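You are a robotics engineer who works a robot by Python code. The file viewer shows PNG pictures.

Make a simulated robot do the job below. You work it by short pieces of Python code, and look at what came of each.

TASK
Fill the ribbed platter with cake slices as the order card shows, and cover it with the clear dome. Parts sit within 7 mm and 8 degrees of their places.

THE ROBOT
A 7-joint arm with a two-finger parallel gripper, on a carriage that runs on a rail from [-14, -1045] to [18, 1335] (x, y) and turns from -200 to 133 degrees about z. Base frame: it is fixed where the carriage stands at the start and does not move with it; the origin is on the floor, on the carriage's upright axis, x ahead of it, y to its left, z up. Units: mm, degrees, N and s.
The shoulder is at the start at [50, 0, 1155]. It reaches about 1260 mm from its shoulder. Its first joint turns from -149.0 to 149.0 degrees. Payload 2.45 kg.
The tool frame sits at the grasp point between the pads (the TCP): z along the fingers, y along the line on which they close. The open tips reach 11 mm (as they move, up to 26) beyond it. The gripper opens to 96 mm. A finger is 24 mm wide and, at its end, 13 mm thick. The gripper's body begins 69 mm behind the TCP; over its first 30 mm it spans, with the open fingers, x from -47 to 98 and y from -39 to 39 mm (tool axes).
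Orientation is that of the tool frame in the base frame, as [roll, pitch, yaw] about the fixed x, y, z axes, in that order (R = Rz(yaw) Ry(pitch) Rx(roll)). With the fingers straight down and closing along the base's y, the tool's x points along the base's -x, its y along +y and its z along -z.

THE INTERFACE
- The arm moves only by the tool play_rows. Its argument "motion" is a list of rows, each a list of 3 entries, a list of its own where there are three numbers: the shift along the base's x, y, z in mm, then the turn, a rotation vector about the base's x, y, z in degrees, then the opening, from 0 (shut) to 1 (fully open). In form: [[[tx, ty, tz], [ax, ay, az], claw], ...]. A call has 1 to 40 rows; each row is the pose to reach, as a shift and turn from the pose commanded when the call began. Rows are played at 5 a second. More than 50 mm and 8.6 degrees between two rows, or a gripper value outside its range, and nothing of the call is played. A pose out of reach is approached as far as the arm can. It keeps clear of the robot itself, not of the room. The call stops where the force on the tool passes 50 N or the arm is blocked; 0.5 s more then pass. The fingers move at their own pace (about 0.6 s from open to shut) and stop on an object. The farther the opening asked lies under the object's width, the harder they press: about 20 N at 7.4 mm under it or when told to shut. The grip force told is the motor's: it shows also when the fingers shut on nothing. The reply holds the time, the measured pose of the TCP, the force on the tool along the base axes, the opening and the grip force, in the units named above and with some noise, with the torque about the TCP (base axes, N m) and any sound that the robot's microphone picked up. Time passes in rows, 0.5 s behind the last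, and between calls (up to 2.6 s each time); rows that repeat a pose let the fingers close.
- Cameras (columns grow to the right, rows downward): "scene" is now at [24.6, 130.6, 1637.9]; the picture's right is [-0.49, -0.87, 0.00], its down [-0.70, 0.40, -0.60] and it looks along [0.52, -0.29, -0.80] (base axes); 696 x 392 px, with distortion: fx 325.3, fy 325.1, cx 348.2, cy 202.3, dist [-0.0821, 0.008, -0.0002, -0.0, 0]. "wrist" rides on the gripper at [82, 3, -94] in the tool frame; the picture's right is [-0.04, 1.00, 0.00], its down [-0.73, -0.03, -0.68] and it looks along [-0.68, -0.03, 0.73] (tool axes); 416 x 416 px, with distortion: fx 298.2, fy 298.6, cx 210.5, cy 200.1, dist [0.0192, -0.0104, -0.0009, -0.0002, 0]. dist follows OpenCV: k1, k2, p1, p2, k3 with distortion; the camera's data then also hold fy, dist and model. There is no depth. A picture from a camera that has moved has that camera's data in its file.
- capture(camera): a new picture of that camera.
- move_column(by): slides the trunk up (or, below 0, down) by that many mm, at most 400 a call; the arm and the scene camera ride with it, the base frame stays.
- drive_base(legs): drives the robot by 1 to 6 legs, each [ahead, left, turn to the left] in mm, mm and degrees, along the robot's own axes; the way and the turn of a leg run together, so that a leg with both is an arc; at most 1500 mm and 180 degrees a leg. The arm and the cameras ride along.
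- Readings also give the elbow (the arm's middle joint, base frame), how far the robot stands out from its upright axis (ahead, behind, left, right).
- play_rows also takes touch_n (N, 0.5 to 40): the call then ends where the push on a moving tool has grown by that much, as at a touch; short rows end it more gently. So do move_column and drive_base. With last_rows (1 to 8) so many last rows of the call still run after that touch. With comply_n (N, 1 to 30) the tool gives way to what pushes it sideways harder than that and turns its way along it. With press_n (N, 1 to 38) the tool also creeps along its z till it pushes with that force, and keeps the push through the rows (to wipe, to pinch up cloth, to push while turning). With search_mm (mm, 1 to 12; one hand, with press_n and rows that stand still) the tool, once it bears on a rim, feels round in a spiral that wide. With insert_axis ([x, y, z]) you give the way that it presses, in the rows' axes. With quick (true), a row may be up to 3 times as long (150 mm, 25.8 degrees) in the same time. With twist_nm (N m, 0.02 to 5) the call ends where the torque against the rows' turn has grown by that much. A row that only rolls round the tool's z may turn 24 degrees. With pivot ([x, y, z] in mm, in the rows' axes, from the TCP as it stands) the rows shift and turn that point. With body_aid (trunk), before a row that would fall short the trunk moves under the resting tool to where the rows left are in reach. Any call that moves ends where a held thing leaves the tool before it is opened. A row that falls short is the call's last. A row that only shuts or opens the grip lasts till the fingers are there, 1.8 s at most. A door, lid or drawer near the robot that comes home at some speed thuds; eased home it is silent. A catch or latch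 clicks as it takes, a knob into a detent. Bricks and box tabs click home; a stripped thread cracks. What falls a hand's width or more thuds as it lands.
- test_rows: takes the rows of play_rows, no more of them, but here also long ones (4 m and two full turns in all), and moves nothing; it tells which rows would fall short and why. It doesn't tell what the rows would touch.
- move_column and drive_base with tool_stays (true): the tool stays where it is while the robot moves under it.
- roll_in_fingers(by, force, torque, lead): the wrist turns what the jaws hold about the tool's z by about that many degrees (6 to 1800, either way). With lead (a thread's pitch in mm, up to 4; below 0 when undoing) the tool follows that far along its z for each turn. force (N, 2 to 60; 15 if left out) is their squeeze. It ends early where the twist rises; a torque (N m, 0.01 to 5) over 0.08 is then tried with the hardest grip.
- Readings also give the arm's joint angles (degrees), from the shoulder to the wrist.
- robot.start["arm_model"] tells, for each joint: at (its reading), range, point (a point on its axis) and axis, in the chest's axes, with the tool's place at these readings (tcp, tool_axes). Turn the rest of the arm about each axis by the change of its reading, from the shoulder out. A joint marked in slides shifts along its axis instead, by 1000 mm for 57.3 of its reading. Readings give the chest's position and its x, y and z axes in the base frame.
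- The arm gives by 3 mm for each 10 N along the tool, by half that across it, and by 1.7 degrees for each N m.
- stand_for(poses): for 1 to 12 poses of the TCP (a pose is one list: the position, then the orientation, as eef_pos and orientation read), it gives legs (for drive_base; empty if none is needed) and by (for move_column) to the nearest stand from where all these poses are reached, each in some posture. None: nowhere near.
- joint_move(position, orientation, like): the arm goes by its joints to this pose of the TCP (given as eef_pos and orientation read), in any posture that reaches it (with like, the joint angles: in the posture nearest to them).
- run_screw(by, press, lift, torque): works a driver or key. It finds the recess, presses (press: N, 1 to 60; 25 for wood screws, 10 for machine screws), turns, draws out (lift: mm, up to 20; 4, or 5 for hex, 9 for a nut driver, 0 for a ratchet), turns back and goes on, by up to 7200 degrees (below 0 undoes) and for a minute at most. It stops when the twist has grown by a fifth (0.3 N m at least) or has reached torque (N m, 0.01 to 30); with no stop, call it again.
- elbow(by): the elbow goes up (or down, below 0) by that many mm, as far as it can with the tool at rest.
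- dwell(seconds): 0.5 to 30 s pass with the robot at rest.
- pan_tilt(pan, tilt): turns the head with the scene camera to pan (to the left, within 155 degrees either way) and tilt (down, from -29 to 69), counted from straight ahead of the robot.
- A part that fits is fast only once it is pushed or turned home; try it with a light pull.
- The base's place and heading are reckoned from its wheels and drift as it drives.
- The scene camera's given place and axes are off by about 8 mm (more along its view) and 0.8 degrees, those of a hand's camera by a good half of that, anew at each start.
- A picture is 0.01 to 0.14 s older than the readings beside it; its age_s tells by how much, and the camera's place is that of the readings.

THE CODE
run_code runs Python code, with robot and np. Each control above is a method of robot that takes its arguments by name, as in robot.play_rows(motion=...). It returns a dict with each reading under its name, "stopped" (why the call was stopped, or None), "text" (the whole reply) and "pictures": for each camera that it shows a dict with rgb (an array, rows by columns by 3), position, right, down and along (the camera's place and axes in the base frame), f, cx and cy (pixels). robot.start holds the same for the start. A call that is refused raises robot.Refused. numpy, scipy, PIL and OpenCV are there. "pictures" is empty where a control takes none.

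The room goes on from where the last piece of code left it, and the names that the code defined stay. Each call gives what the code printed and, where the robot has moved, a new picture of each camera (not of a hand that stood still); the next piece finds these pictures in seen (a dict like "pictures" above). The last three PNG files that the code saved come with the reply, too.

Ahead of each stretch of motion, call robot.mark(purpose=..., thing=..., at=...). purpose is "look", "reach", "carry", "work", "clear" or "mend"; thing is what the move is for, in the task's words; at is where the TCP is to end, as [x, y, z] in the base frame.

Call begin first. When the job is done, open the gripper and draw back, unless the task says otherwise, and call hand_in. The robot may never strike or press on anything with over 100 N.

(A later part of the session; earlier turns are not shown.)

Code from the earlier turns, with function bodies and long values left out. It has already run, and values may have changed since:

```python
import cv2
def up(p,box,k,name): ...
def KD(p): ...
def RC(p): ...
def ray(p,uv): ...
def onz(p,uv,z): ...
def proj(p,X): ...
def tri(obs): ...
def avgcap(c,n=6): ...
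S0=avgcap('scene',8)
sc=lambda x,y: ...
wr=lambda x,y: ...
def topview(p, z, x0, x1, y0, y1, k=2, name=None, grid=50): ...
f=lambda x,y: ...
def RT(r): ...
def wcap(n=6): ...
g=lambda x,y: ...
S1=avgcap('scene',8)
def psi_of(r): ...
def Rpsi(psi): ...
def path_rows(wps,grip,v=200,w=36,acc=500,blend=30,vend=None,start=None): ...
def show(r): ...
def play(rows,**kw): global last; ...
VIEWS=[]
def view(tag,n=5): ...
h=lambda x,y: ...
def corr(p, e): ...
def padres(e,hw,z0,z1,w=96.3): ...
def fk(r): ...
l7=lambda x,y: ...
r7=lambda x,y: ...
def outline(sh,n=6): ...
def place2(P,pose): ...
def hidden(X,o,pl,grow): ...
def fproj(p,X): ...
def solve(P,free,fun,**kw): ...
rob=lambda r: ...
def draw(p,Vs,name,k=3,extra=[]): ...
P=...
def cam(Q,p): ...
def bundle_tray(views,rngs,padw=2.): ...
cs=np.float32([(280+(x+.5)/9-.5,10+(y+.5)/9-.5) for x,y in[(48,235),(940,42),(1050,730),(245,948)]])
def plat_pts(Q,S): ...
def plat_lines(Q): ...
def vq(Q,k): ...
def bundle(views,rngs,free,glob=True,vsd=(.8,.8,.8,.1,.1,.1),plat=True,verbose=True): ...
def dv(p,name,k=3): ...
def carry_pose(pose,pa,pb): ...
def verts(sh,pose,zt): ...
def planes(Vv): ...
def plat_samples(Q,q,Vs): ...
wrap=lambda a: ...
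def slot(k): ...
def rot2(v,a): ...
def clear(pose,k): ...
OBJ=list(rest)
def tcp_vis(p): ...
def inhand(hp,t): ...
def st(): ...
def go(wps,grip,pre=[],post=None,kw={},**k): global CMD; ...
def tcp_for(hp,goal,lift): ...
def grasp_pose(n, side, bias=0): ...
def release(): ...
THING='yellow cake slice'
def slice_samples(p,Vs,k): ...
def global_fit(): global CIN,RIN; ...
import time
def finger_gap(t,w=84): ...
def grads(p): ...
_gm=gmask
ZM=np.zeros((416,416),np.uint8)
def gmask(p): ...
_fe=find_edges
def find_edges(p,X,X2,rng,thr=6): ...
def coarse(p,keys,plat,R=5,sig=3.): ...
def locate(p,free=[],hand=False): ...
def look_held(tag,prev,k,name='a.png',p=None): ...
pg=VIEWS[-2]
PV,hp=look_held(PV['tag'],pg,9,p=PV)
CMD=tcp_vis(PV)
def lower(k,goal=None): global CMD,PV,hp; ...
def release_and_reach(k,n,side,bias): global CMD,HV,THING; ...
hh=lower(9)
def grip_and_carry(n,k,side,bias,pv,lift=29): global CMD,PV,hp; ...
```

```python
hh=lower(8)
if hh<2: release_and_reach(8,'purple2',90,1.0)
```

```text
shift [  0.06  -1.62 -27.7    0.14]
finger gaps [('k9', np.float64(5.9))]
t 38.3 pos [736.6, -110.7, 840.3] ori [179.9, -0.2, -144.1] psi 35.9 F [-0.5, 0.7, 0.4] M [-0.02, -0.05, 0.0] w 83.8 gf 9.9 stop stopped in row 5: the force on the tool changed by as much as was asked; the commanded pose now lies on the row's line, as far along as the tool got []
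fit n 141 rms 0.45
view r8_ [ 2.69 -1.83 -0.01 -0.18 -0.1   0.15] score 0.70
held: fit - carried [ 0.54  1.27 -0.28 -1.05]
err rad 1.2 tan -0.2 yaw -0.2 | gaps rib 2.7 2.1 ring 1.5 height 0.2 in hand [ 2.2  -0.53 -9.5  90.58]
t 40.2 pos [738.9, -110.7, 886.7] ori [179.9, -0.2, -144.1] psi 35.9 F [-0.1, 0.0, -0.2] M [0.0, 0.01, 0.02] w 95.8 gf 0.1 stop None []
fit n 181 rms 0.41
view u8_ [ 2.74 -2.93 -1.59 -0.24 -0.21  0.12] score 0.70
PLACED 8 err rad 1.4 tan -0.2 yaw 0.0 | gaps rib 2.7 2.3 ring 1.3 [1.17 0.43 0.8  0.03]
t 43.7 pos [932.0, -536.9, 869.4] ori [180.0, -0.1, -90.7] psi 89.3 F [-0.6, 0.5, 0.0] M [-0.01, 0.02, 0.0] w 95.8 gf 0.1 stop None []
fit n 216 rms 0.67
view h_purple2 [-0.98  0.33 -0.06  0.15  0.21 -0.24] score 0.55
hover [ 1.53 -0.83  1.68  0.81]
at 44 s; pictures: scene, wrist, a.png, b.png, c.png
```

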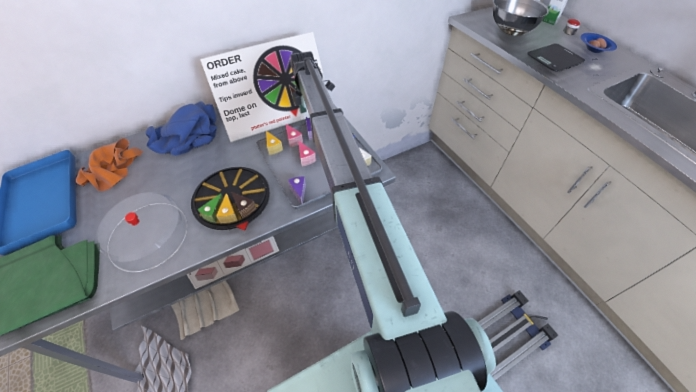

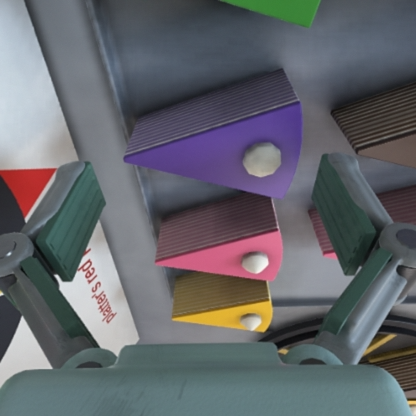

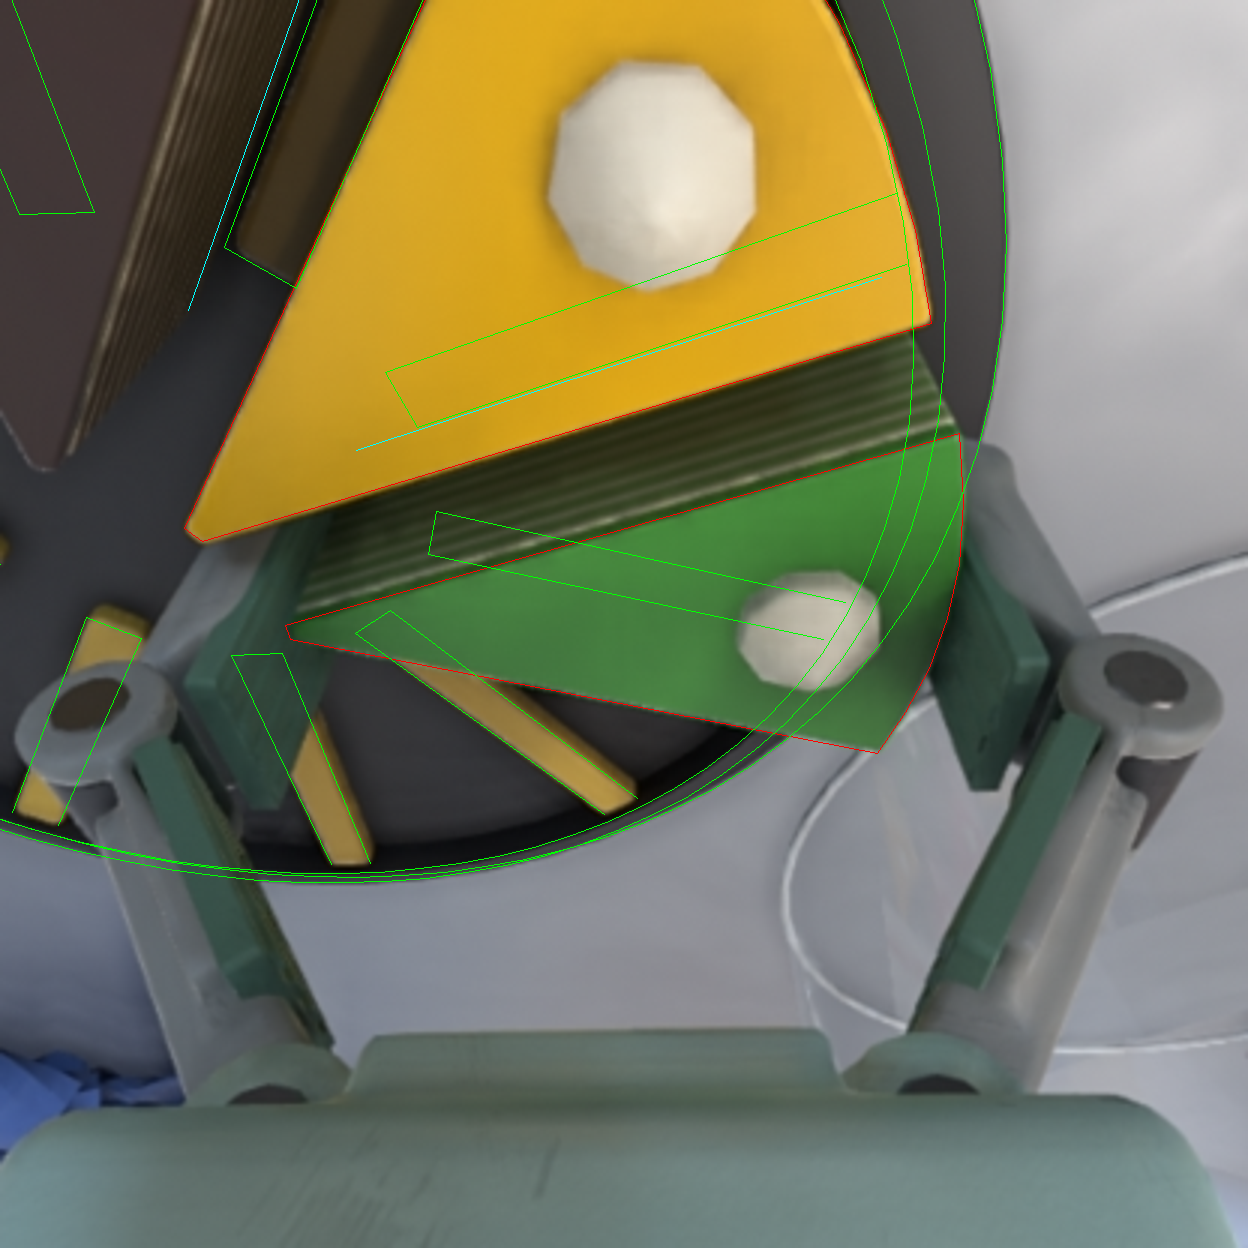

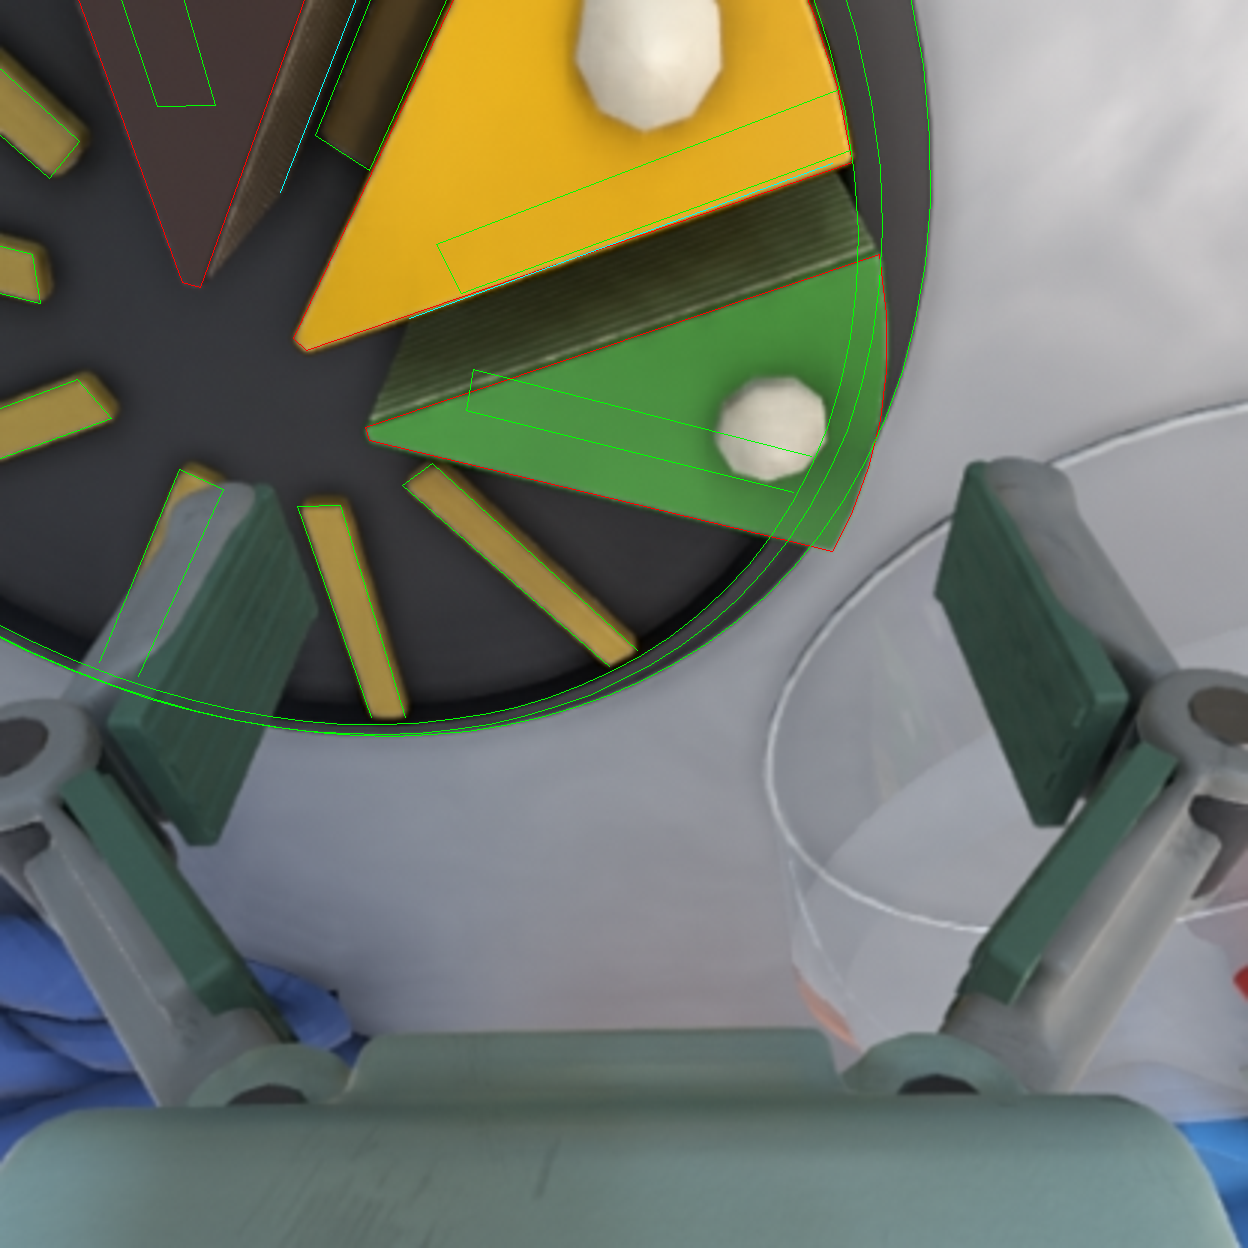

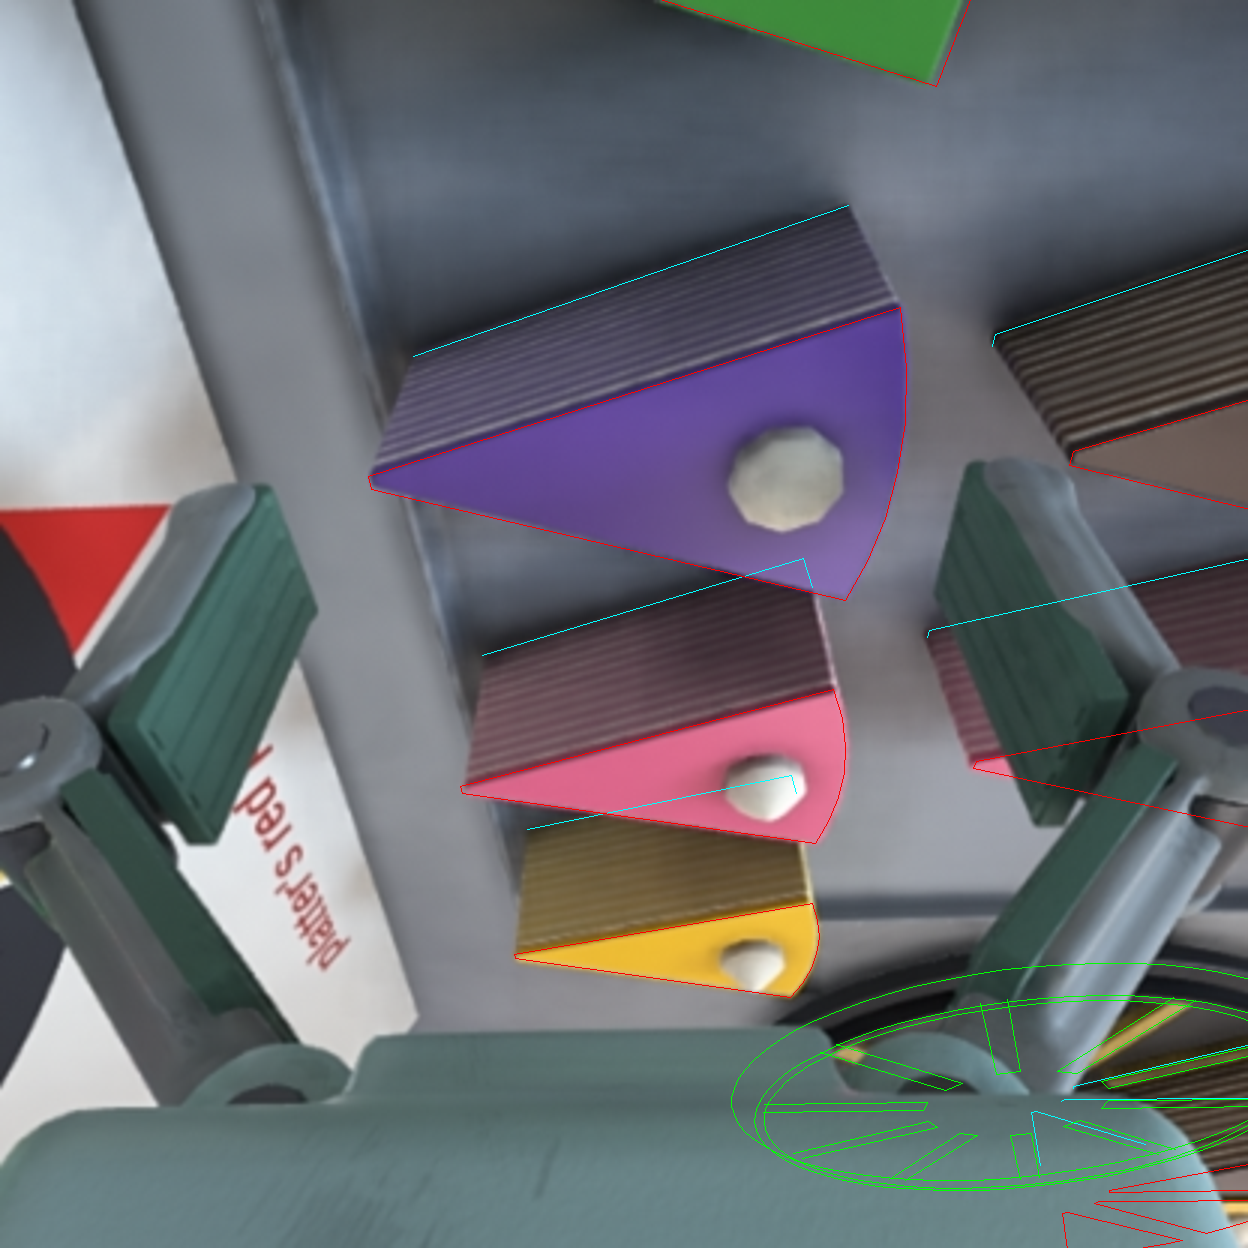

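```python
e=grip_and_carry('purple2',7,90,1.0,HV)
```

```text
to grasp [ -1.53   0.83 -35.68  -0.81]
t 44.9 pos [930.8, -533.7, 833.9] ori [-180.0, -0.1, -91.7] psi 88.3 F [0.0, -0.5, 0.5] M [0.0, -0.04, 0.01] w 95.8 gf 0.0 stop None []
t 45.7 pos [930.8, -533.6, 834.0] ori [-179.9, -0.1, -91.7] psi 88.3 F [0.6, 0.0, 0.4] M [0.03, -0.04, -0.01] w 83.9 gf 9.6 stop None ['mean force: [0.07, -0.44, -0.04]']
fit n 176 rms 0.6
view g7_ [-0.86 -0.12  0.01  0.1   0.12 -0.23] score 0.57
held [ 931.19 -535.03   -1.97  842.08] was [ 929.49 -535.43   -1.22] in hand [ 1.09 -0.45 -7.76 90.54] [ 1.26  0.5  -0.18 -0.21]
t 49.9 pos [776.0, -99.2, 868.3] ori [-179.8, 0.1, 179.3] psi -0.7 F [0.0, -0.1, -0.1] M [0.01, -0.04, -0.03] w 83.9 gf 9.4 stop None []
fit n 169 rms 0.59
view q7_ [ 3.78 -4.04 -1.95 -0.15 -0.21  0.26] score 0.66
held: fit - carried [-0.12  0.01 -0.08  0.1 ]
err rad 2.2 tan 0.8 yaw -0.8 | gaps rib 1.8 2.8 ring 0.5 height 26.4 in hand [ 0.75 -0.62 -8.21 90.58]
off cmd [-1.08  2.33 -3.03 -0.8 ]
finger gaps [('k8', np.float64(2.9))]
at 50 s; pictures: scene, wrist, b.png, c.png
```

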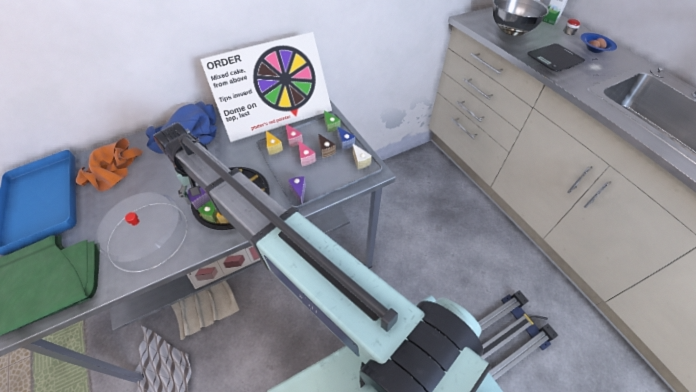

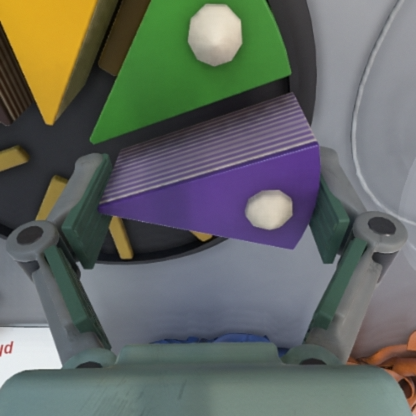

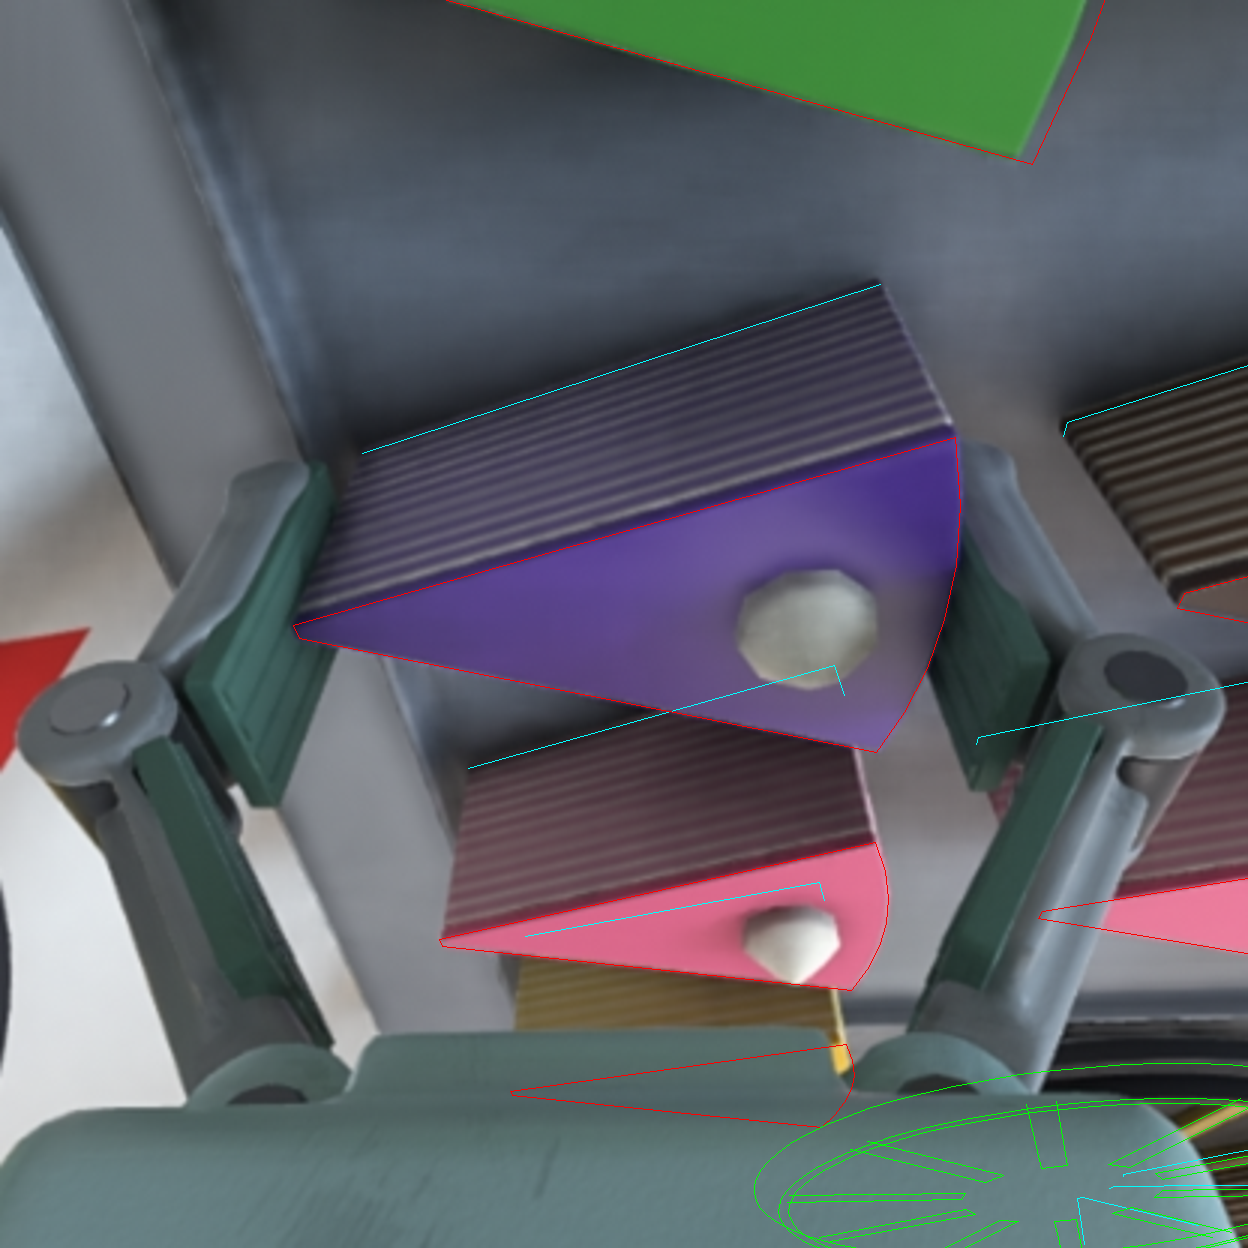

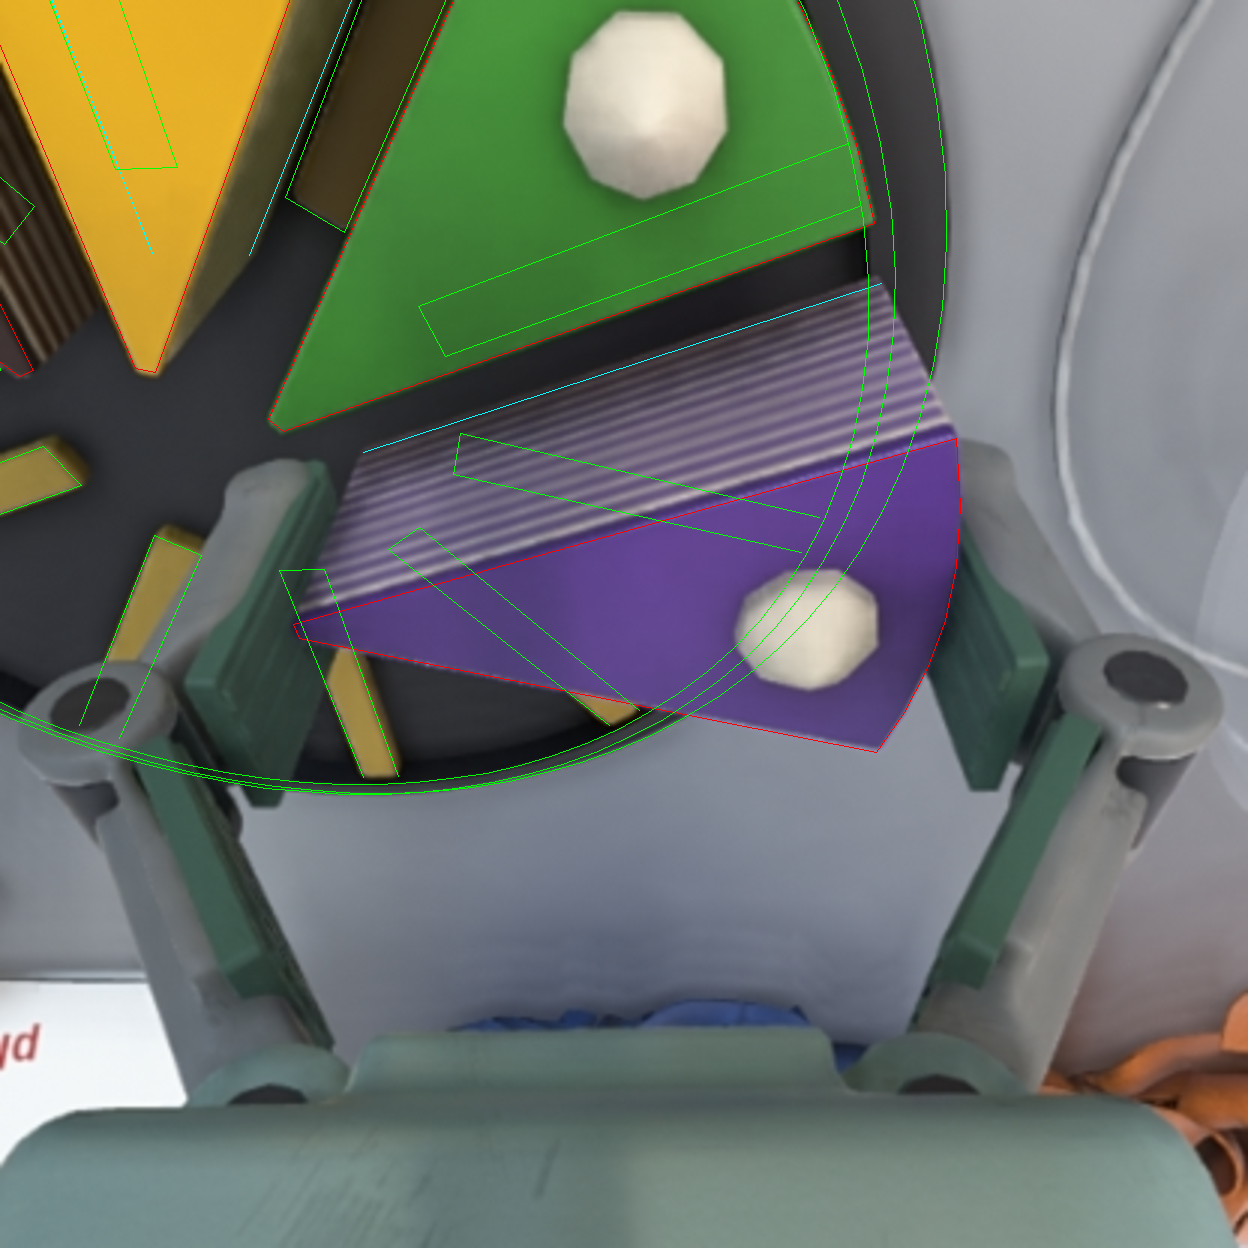

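```python
t=time.time();global_fit();print(time.time()-t)
for p in VIEWS: print(p['tag'],P['v'+p['tag']],tcp_vis(p)[:3]-p['tcp'],inhand(P['hand'+p['tag']],tcp_vis(p)) if 'hand'+p['tag'] in P else '')
print(padres(P['E'],*P['pad']),P['pad'])
hp=P['hand'+PV['tag']];print(clear(hp,7));CMD=tcp_vis(PV);finger_gap(CMD)
```

```text
fit n 7540 rms 0.43
sh [83.73  1.25 27.1   4.3  40.67  1.62] [0.13 0.05 0.05 0.05 0.12 0.16]
zt [843.65] [1.11]
E [ 1.65 -0.72  1.84  0.25  0.12 -0.  ] [0.3  0.72 0.9  0.04 0.07 0.07]
pl [ 774.05 -169.66   -0.88] [0.41 0.48 0.09]
ps [810.72   4.74   4.75  40.04 112.91 117.28   7.39 126.98] [1.11 0.1  0.03 0.09 0.18 0.21 0.09 0.2 ]
blue [ 819.01 -617.2     2.03] [0.59 0.6  0.26]
brown1 [ 708.56 -537.37    2.48] [0.5  0.54 0.2 ]
brown2 [ 819.05 -537.26    0.29] [0.51 0.53 0.19]
green1 [ 818.14 -376.88    1.1 ] [0.4  0.47 0.21]
green2 [ 929.92 -616.69    0.63] [0.65 0.64 0.26]
k0 [ 708.94 -190.33   17.42] [0.4  0.48 0.15]
k8 [ 733.95 -113.13  -54.66] [0.45 0.53 0.19]
k9 [ 709.68 -147.74  -19.36] [0.42 0.5  0.14]
pink1 [ 818.18 -457.59   -1.9 ] [0.44 0.49 0.2 ]
pink2 [ 928.77 -456.64    1.55] [0.51 0.54 0.3 ]
purple1 [ 668.47 -369.72  165.6 ] [0.41 0.49 0.25]
purple2 [ 929.48 -536.92   -1.83] [0.56 0.58 0.27]
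white [ 708.61 -617.97   -0.86] [0.58 0.6  0.17]
yellow1 [ 708.2  -457.86    0.24] [0.43 0.49 0.18]
yellow2 [ 928.05 -377.33   -1.23] [0.48 0.52 0.32]
[ 82.32   4.87 -91.94]
97.85136985778809
in0 [0.36 0.3  0.15 0.16 0.06 0.02] [-0.85  0.93  1.61] 
h0 [ 0.38  1.01  0.58 -0.04 -0.05  0.1 ] [-1.42 -0.17  1.86] 
g0 [ 0.15  0.75  1.11 -0.06 -0.05  0.13] [0.   0.17 0.11] [-3.67  0.39 -7.44 90.91]
p0 [-1.02  0.37 -0.47 -0.   -0.08  0.  ] [-0.08  0.29 -0.49] [-3.39  0.2  -7.9  90.74]
q0 [-1.97 -0.2  -0.23 -0.03 -0.06 -0.03] [-0.13  0.47  0.75] [-3.22 -0.07 -7.92 91.05]
r0 [-0.84 -1.51 -0.49  0.04 -0.02 -0.07] [ 1.05  0.97 -0.56] [-1.91 -0.44 -8.77 90.99]
u0 [-0.71 -0.75  0.37 -0.1   0.07  0.02] [ 0.35 -0.46  1.14] 
h1 [ 0.4  -0.55 -0.19  0.15  0.01  0.05] [-0.78  0.71  0.98] 
g9_ [-0.36  0.33 -0.2   0.05  0.02 -0.12] [-1.23  0.24  1.58] [ 1.49  0.11 -9.3  90.4 ]
q9_ [ 1.1   1.03 -1.03 -0.04  0.    0.05] [-0.54 -0.41 -0.54] [ 0.7  -0.43 -9.8  90.22]
r9_ [ 0.84 -0.72  0.35 -0.08  0.04  0.03] [-0.83 -0.44 -0.63] [ 0.56 -0.25 -9.84 90.8 ]
u9_ [-2.45 -1.3  -0.2  -0.11 -0.07  0.  ] [-1.81  1.01  0.08] 
h_green1 [ 0.17 -0.19 -0.9   0.08 -0.06 -0.01] [-0.14  0.3  -0.26] 
g8_ [ 0.58  1.03 -1.01  0.14 -0.06 -0.09] [ 0.54 -0.86  0.75] [  2.76  -0.72 -10.68  91.97]
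q8_ [-0.42 -0.71 -0.69 -0.07 -0.07  0.01] [0.89 0.3  0.45] [ 3.3   0.19 -9.82 90.  ]
r8_ [ 0.4  -0.25  0.57 -0.07  0.09  0.03] [ 0.18 -0.38  1.02] [ 2.64  0.23 -9.53 90.98]
u8_ [ 0.43 -1.37 -1.04 -0.14 -0.02  0.04] [-0.93 -0.02 -0.24] 
h_purple2 [-0.9  -0.1  -0.43  0.17  0.17 -0.15] [-0.63  1.06  0.76] 
g7_ [-0.09 -0.44 -0.01  0.07  0.03 -0.12] [-0.3  -0.55  0.12] [ 1.54 -0.   -8.25 90.65]
q7_ [ 2.04 -1.91 -0.63 -0.06 -0.02  0.11] [-0.07 -0.18  0.37] [ 1.81 -0.24 -8.82 90.93]
[-0.51 -0.23 -0.38 -1.13  3.13  2.1   3.3   0.9   0.93 -0.19  1.1  -0.34 -2.85  1.98 -2.88  0.46] [ 11.72  10.77 -32.02]
err rad 1.7 tan 1.0 yaw -0.8 | gaps rib 1.5 3.1 ring 1.0
finger gaps [('k8', np.float64(4.2))]
at 50 s; pictures: none, as the robot has not moved
```

```python
hh=lower(7)
if hh<2:
    release_and_reach(7,'brown2',90,1.5)
```

```text
shift [  0.98  -1.74 -26.8    0.77]
finger gaps [('k8', np.float64(5.8))]
t 51.6 pos [777.0, -102.6, 843.5] ori [-179.8, 0.1, -179.9] psi 0.1 F [0.5, 0.5, -0.7] M [-0.03, -0.02, 0.02] w 83.9 gf 9.4 stop None []
fit n 147 rms 0.36
view r7_ [ 1.22 -1.67  0.06 -0.09 -0.09  0.05] score 0.71
held: fit - carried [-0.38 -0.14  0.66  0.37]
err rad -0.6 tan 0.1 yaw 0.4 | gaps rib 1.6 2.0 ring 3.4 height 1.4 in hand [ 1.81 -0.24 -9.19 90.6 ]
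t 53.1 pos [777.1, -102.9, 883.3] ori [-179.8, 0.1, -179.9] psi 0.1 F [0.1, -0.6, -0.5] M [0.02, 0.0, 0.01] w 96.1 gf 0.0 stop None []
fit n 188 rms 0.31
view u7_ [ 2.62 -2.3   0.1  -0.09 -0.03  0.05] score 0.70
PLACED 7 err rad -1.2 tan 0.6 yaw 0.6 | gaps rib 0.7 2.2 ring 4.0 [ 0.63 -0.03 -1.34  0.04]
t 56.8 pos [820.1, -537.3, 869.3] ori [179.9, 0.2, -89.7] psi 90.3 F [-0.1, 0.6, -0.3] M [-0.02, 0.0, -0.02] w 96.1 gf 0.0 stop None []
fit n 251 rms 0.59
view h_brown2 [-0.45 -1.02  0.56  0.18  0.   -0.05] score 0.57
hover [ 1.04 -1.77  1.52  0.13]
at 57 s; pictures: scene, wrist, a.png, b.png, c.png
```

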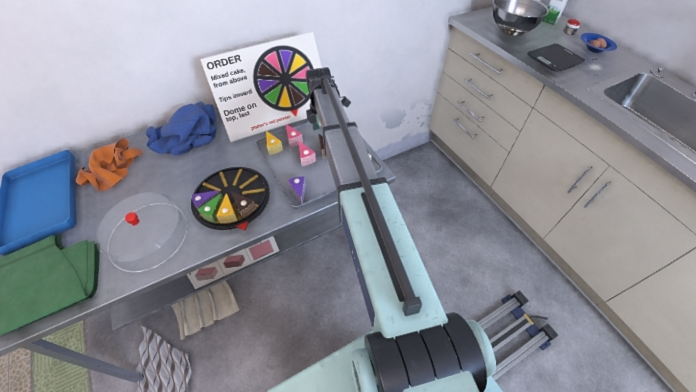

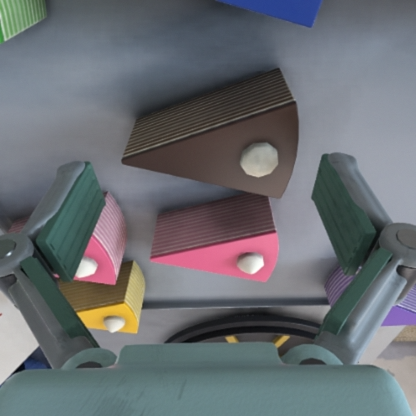

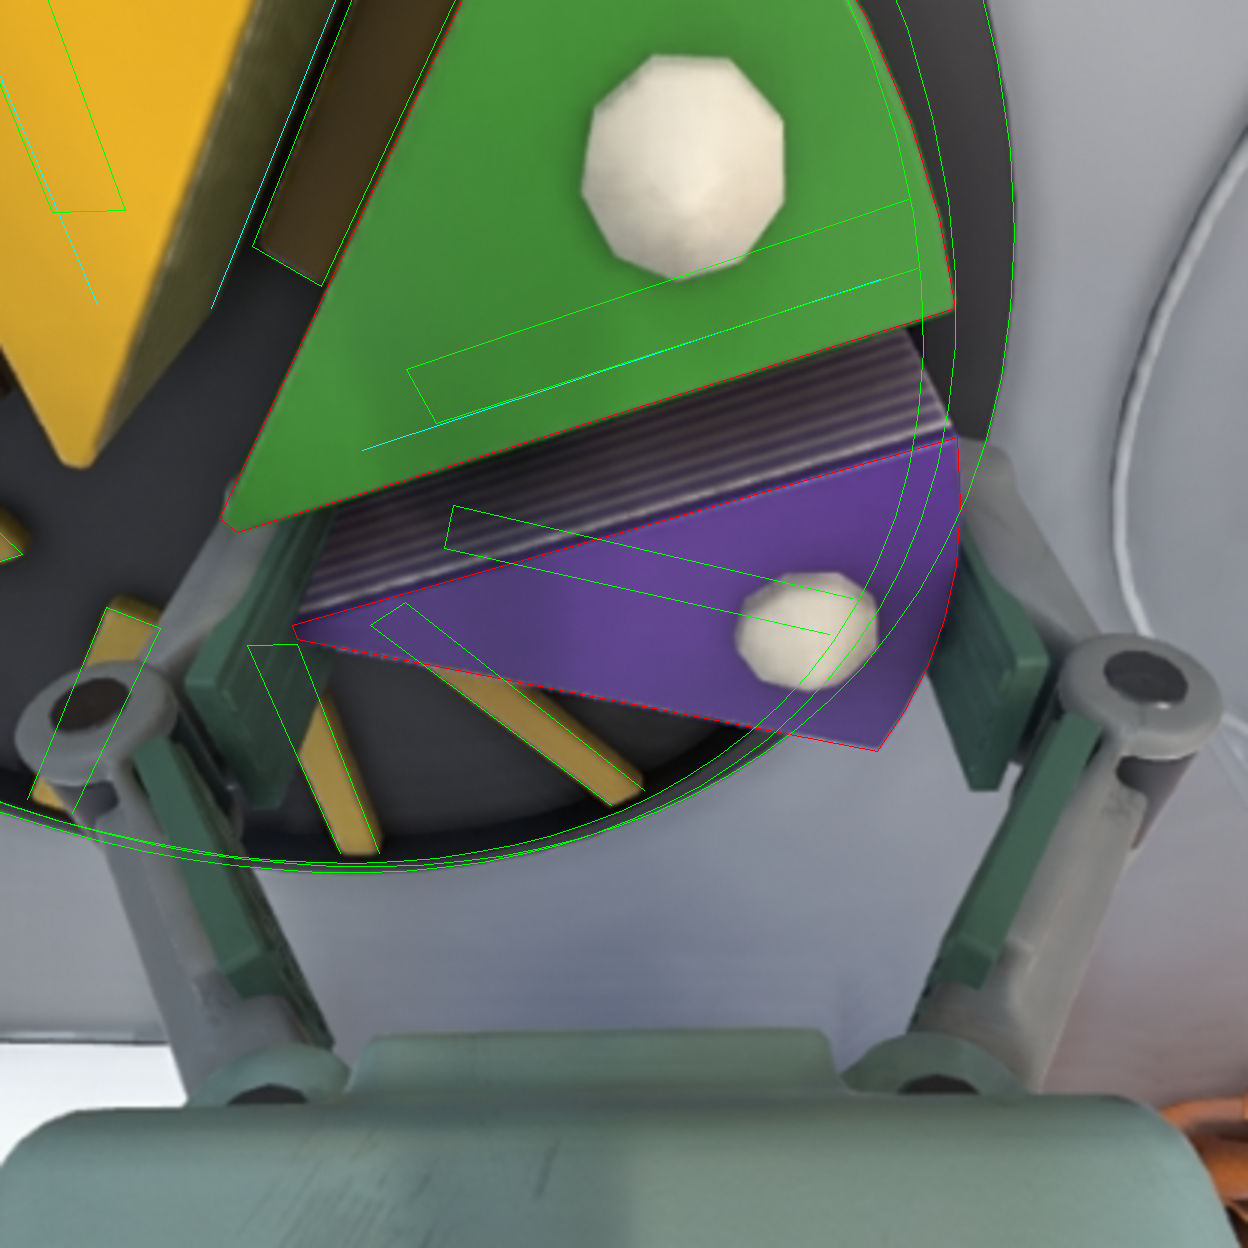

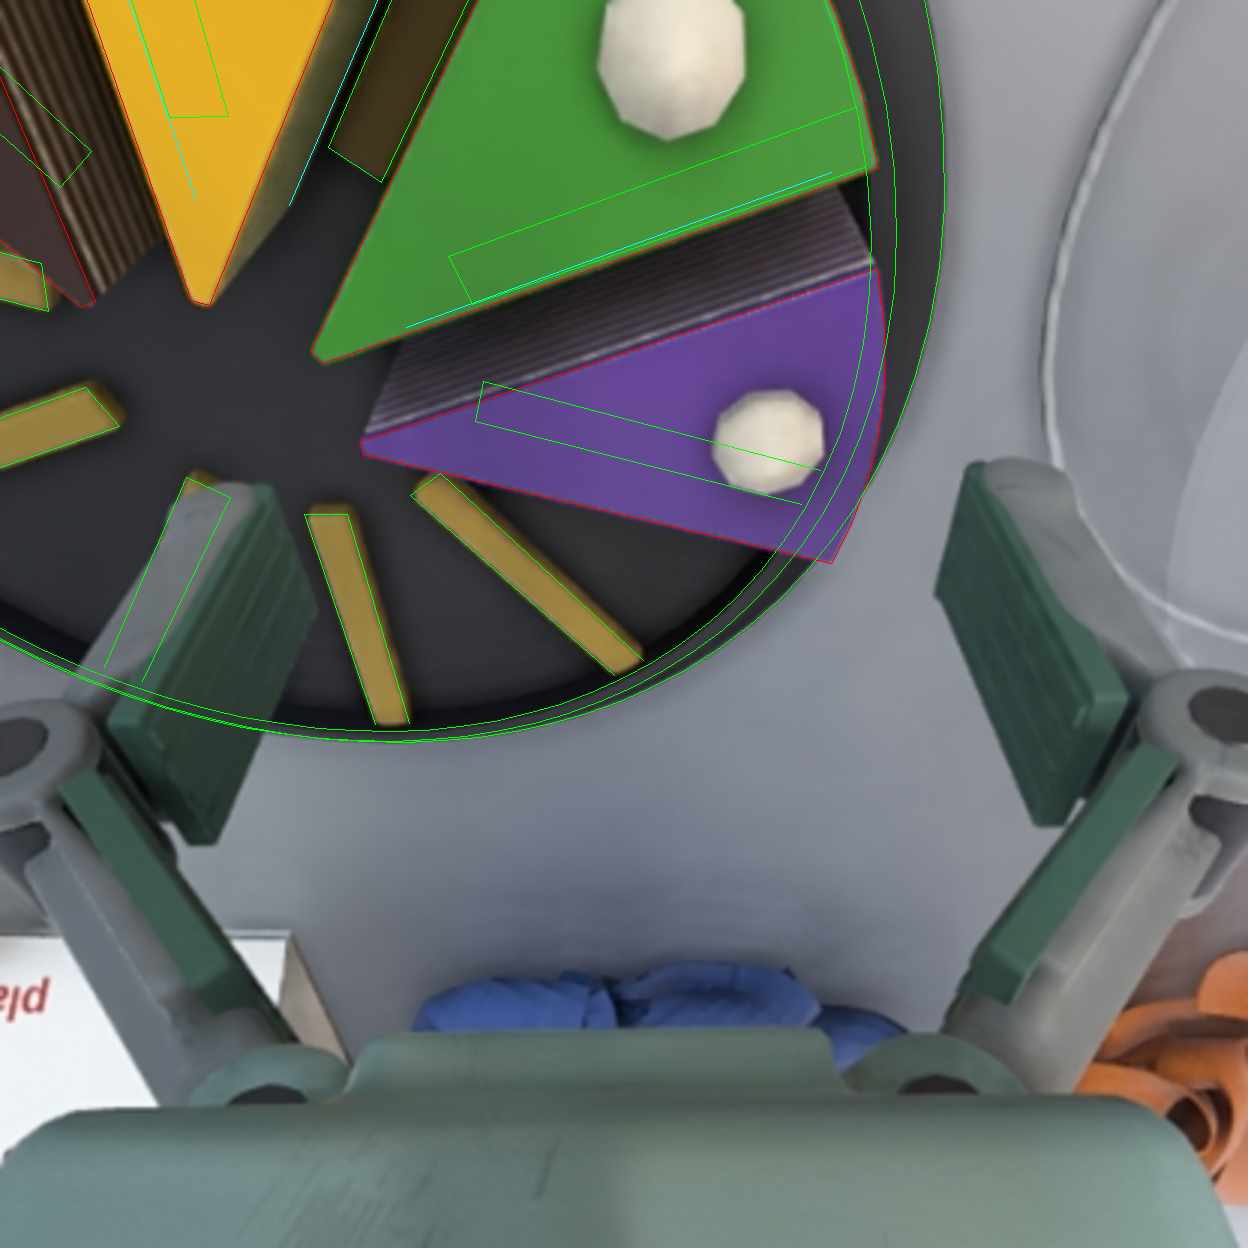

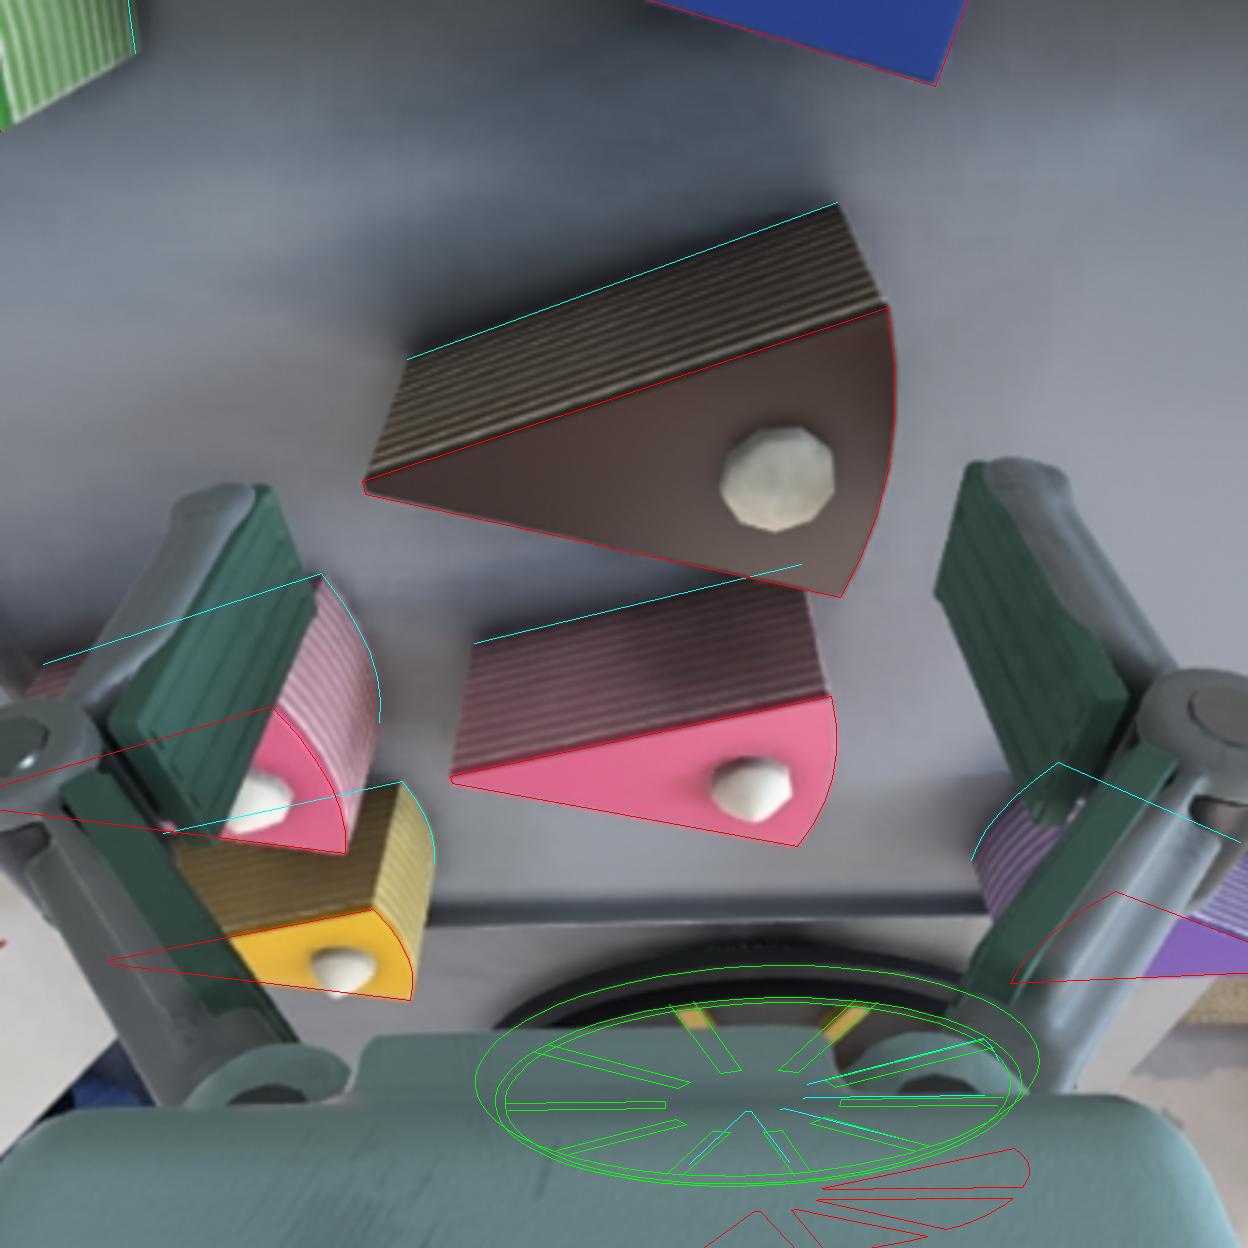

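```python
def lower(k,goal=None):
    global CMD,hp,PV
    T=tcp_for(hp,slot(k) if goal is None else goal,-2.2);print('shift',T-CMD);assert finger_gap(T)>.8
    go([T+[0,0,(CMD[2]-T[2])-6,0],T],.83,v=30,acc=60,blend=3,kw=dict(touch_n=2.5))
    PV,hp=look_held('r%d_'%k,PV,k);CMD=tcp_vis(PV)
    return hp[3]-P['sh'][4]-P['ps'][0]
e=grip_and_carry('brown2',6,90,1.5,HV,lift=30)
```

```text
to grasp [ -1.04   1.77 -35.52  -0.13]
t 58.0 pos [817.7, -534.0, 834.5] ori [179.8, 0.3, -89.8] psi 90.2 F [-0.3, -0.5, -1.3] M [0.02, -0.01, -0.01] w 96.1 gf 0.0 stop None []
t 58.9 pos [817.8, -533.9, 834.3] ori [179.9, 0.3, -89.8] psi 90.2 F [0.4, -0.8, 0.0] M [-0.04, 0.0, -0.01] w 83.8 gf 10.3 stop None ['mean force: [0.26, 0.05, -0.04]']
fit n 185 rms 0.53
view g6_ [-0.17 -0.61 -0.24 -0.03 -0.13 -0.03] score 0.54
held [ 817.93 -536.07   -0.21  842.48] was [ 819.05 -537.26    0.29] in hand [ 0.97  0.2  -9.2  90.47] [-0.92  0.67 -1.22 -0.03]
t 64.0 pos [813.8, -115.5, 870.3] ori [-180.0, -0.3, 143.4] psi -36.6 F [0.1, 0.5, -0.4] M [-0.03, 0.02, -0.04] w 83.8 gf 9.6 stop None []
fit n 232 rms 0.51
view q6_ [ 0.85 -0.67 -0.07 -0.04 -0.09 -0.08] score 0.64
held: fit - carried [-0.48  0.34  0.22  0.5 ]
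err rad 0.5 tan 2.5 yaw -0.0 | gaps rib -0.0 4.7 ring 2.1 height 28.0 in hand [ 2.01 -0.11 -8.73 90.36]
off cmd [-0.67  1.57 -1.58 -0.13]
finger gaps [('k7', np.float64(1.7))]
at 64 s; pictures: scene, wrist, b.png, c.png
```

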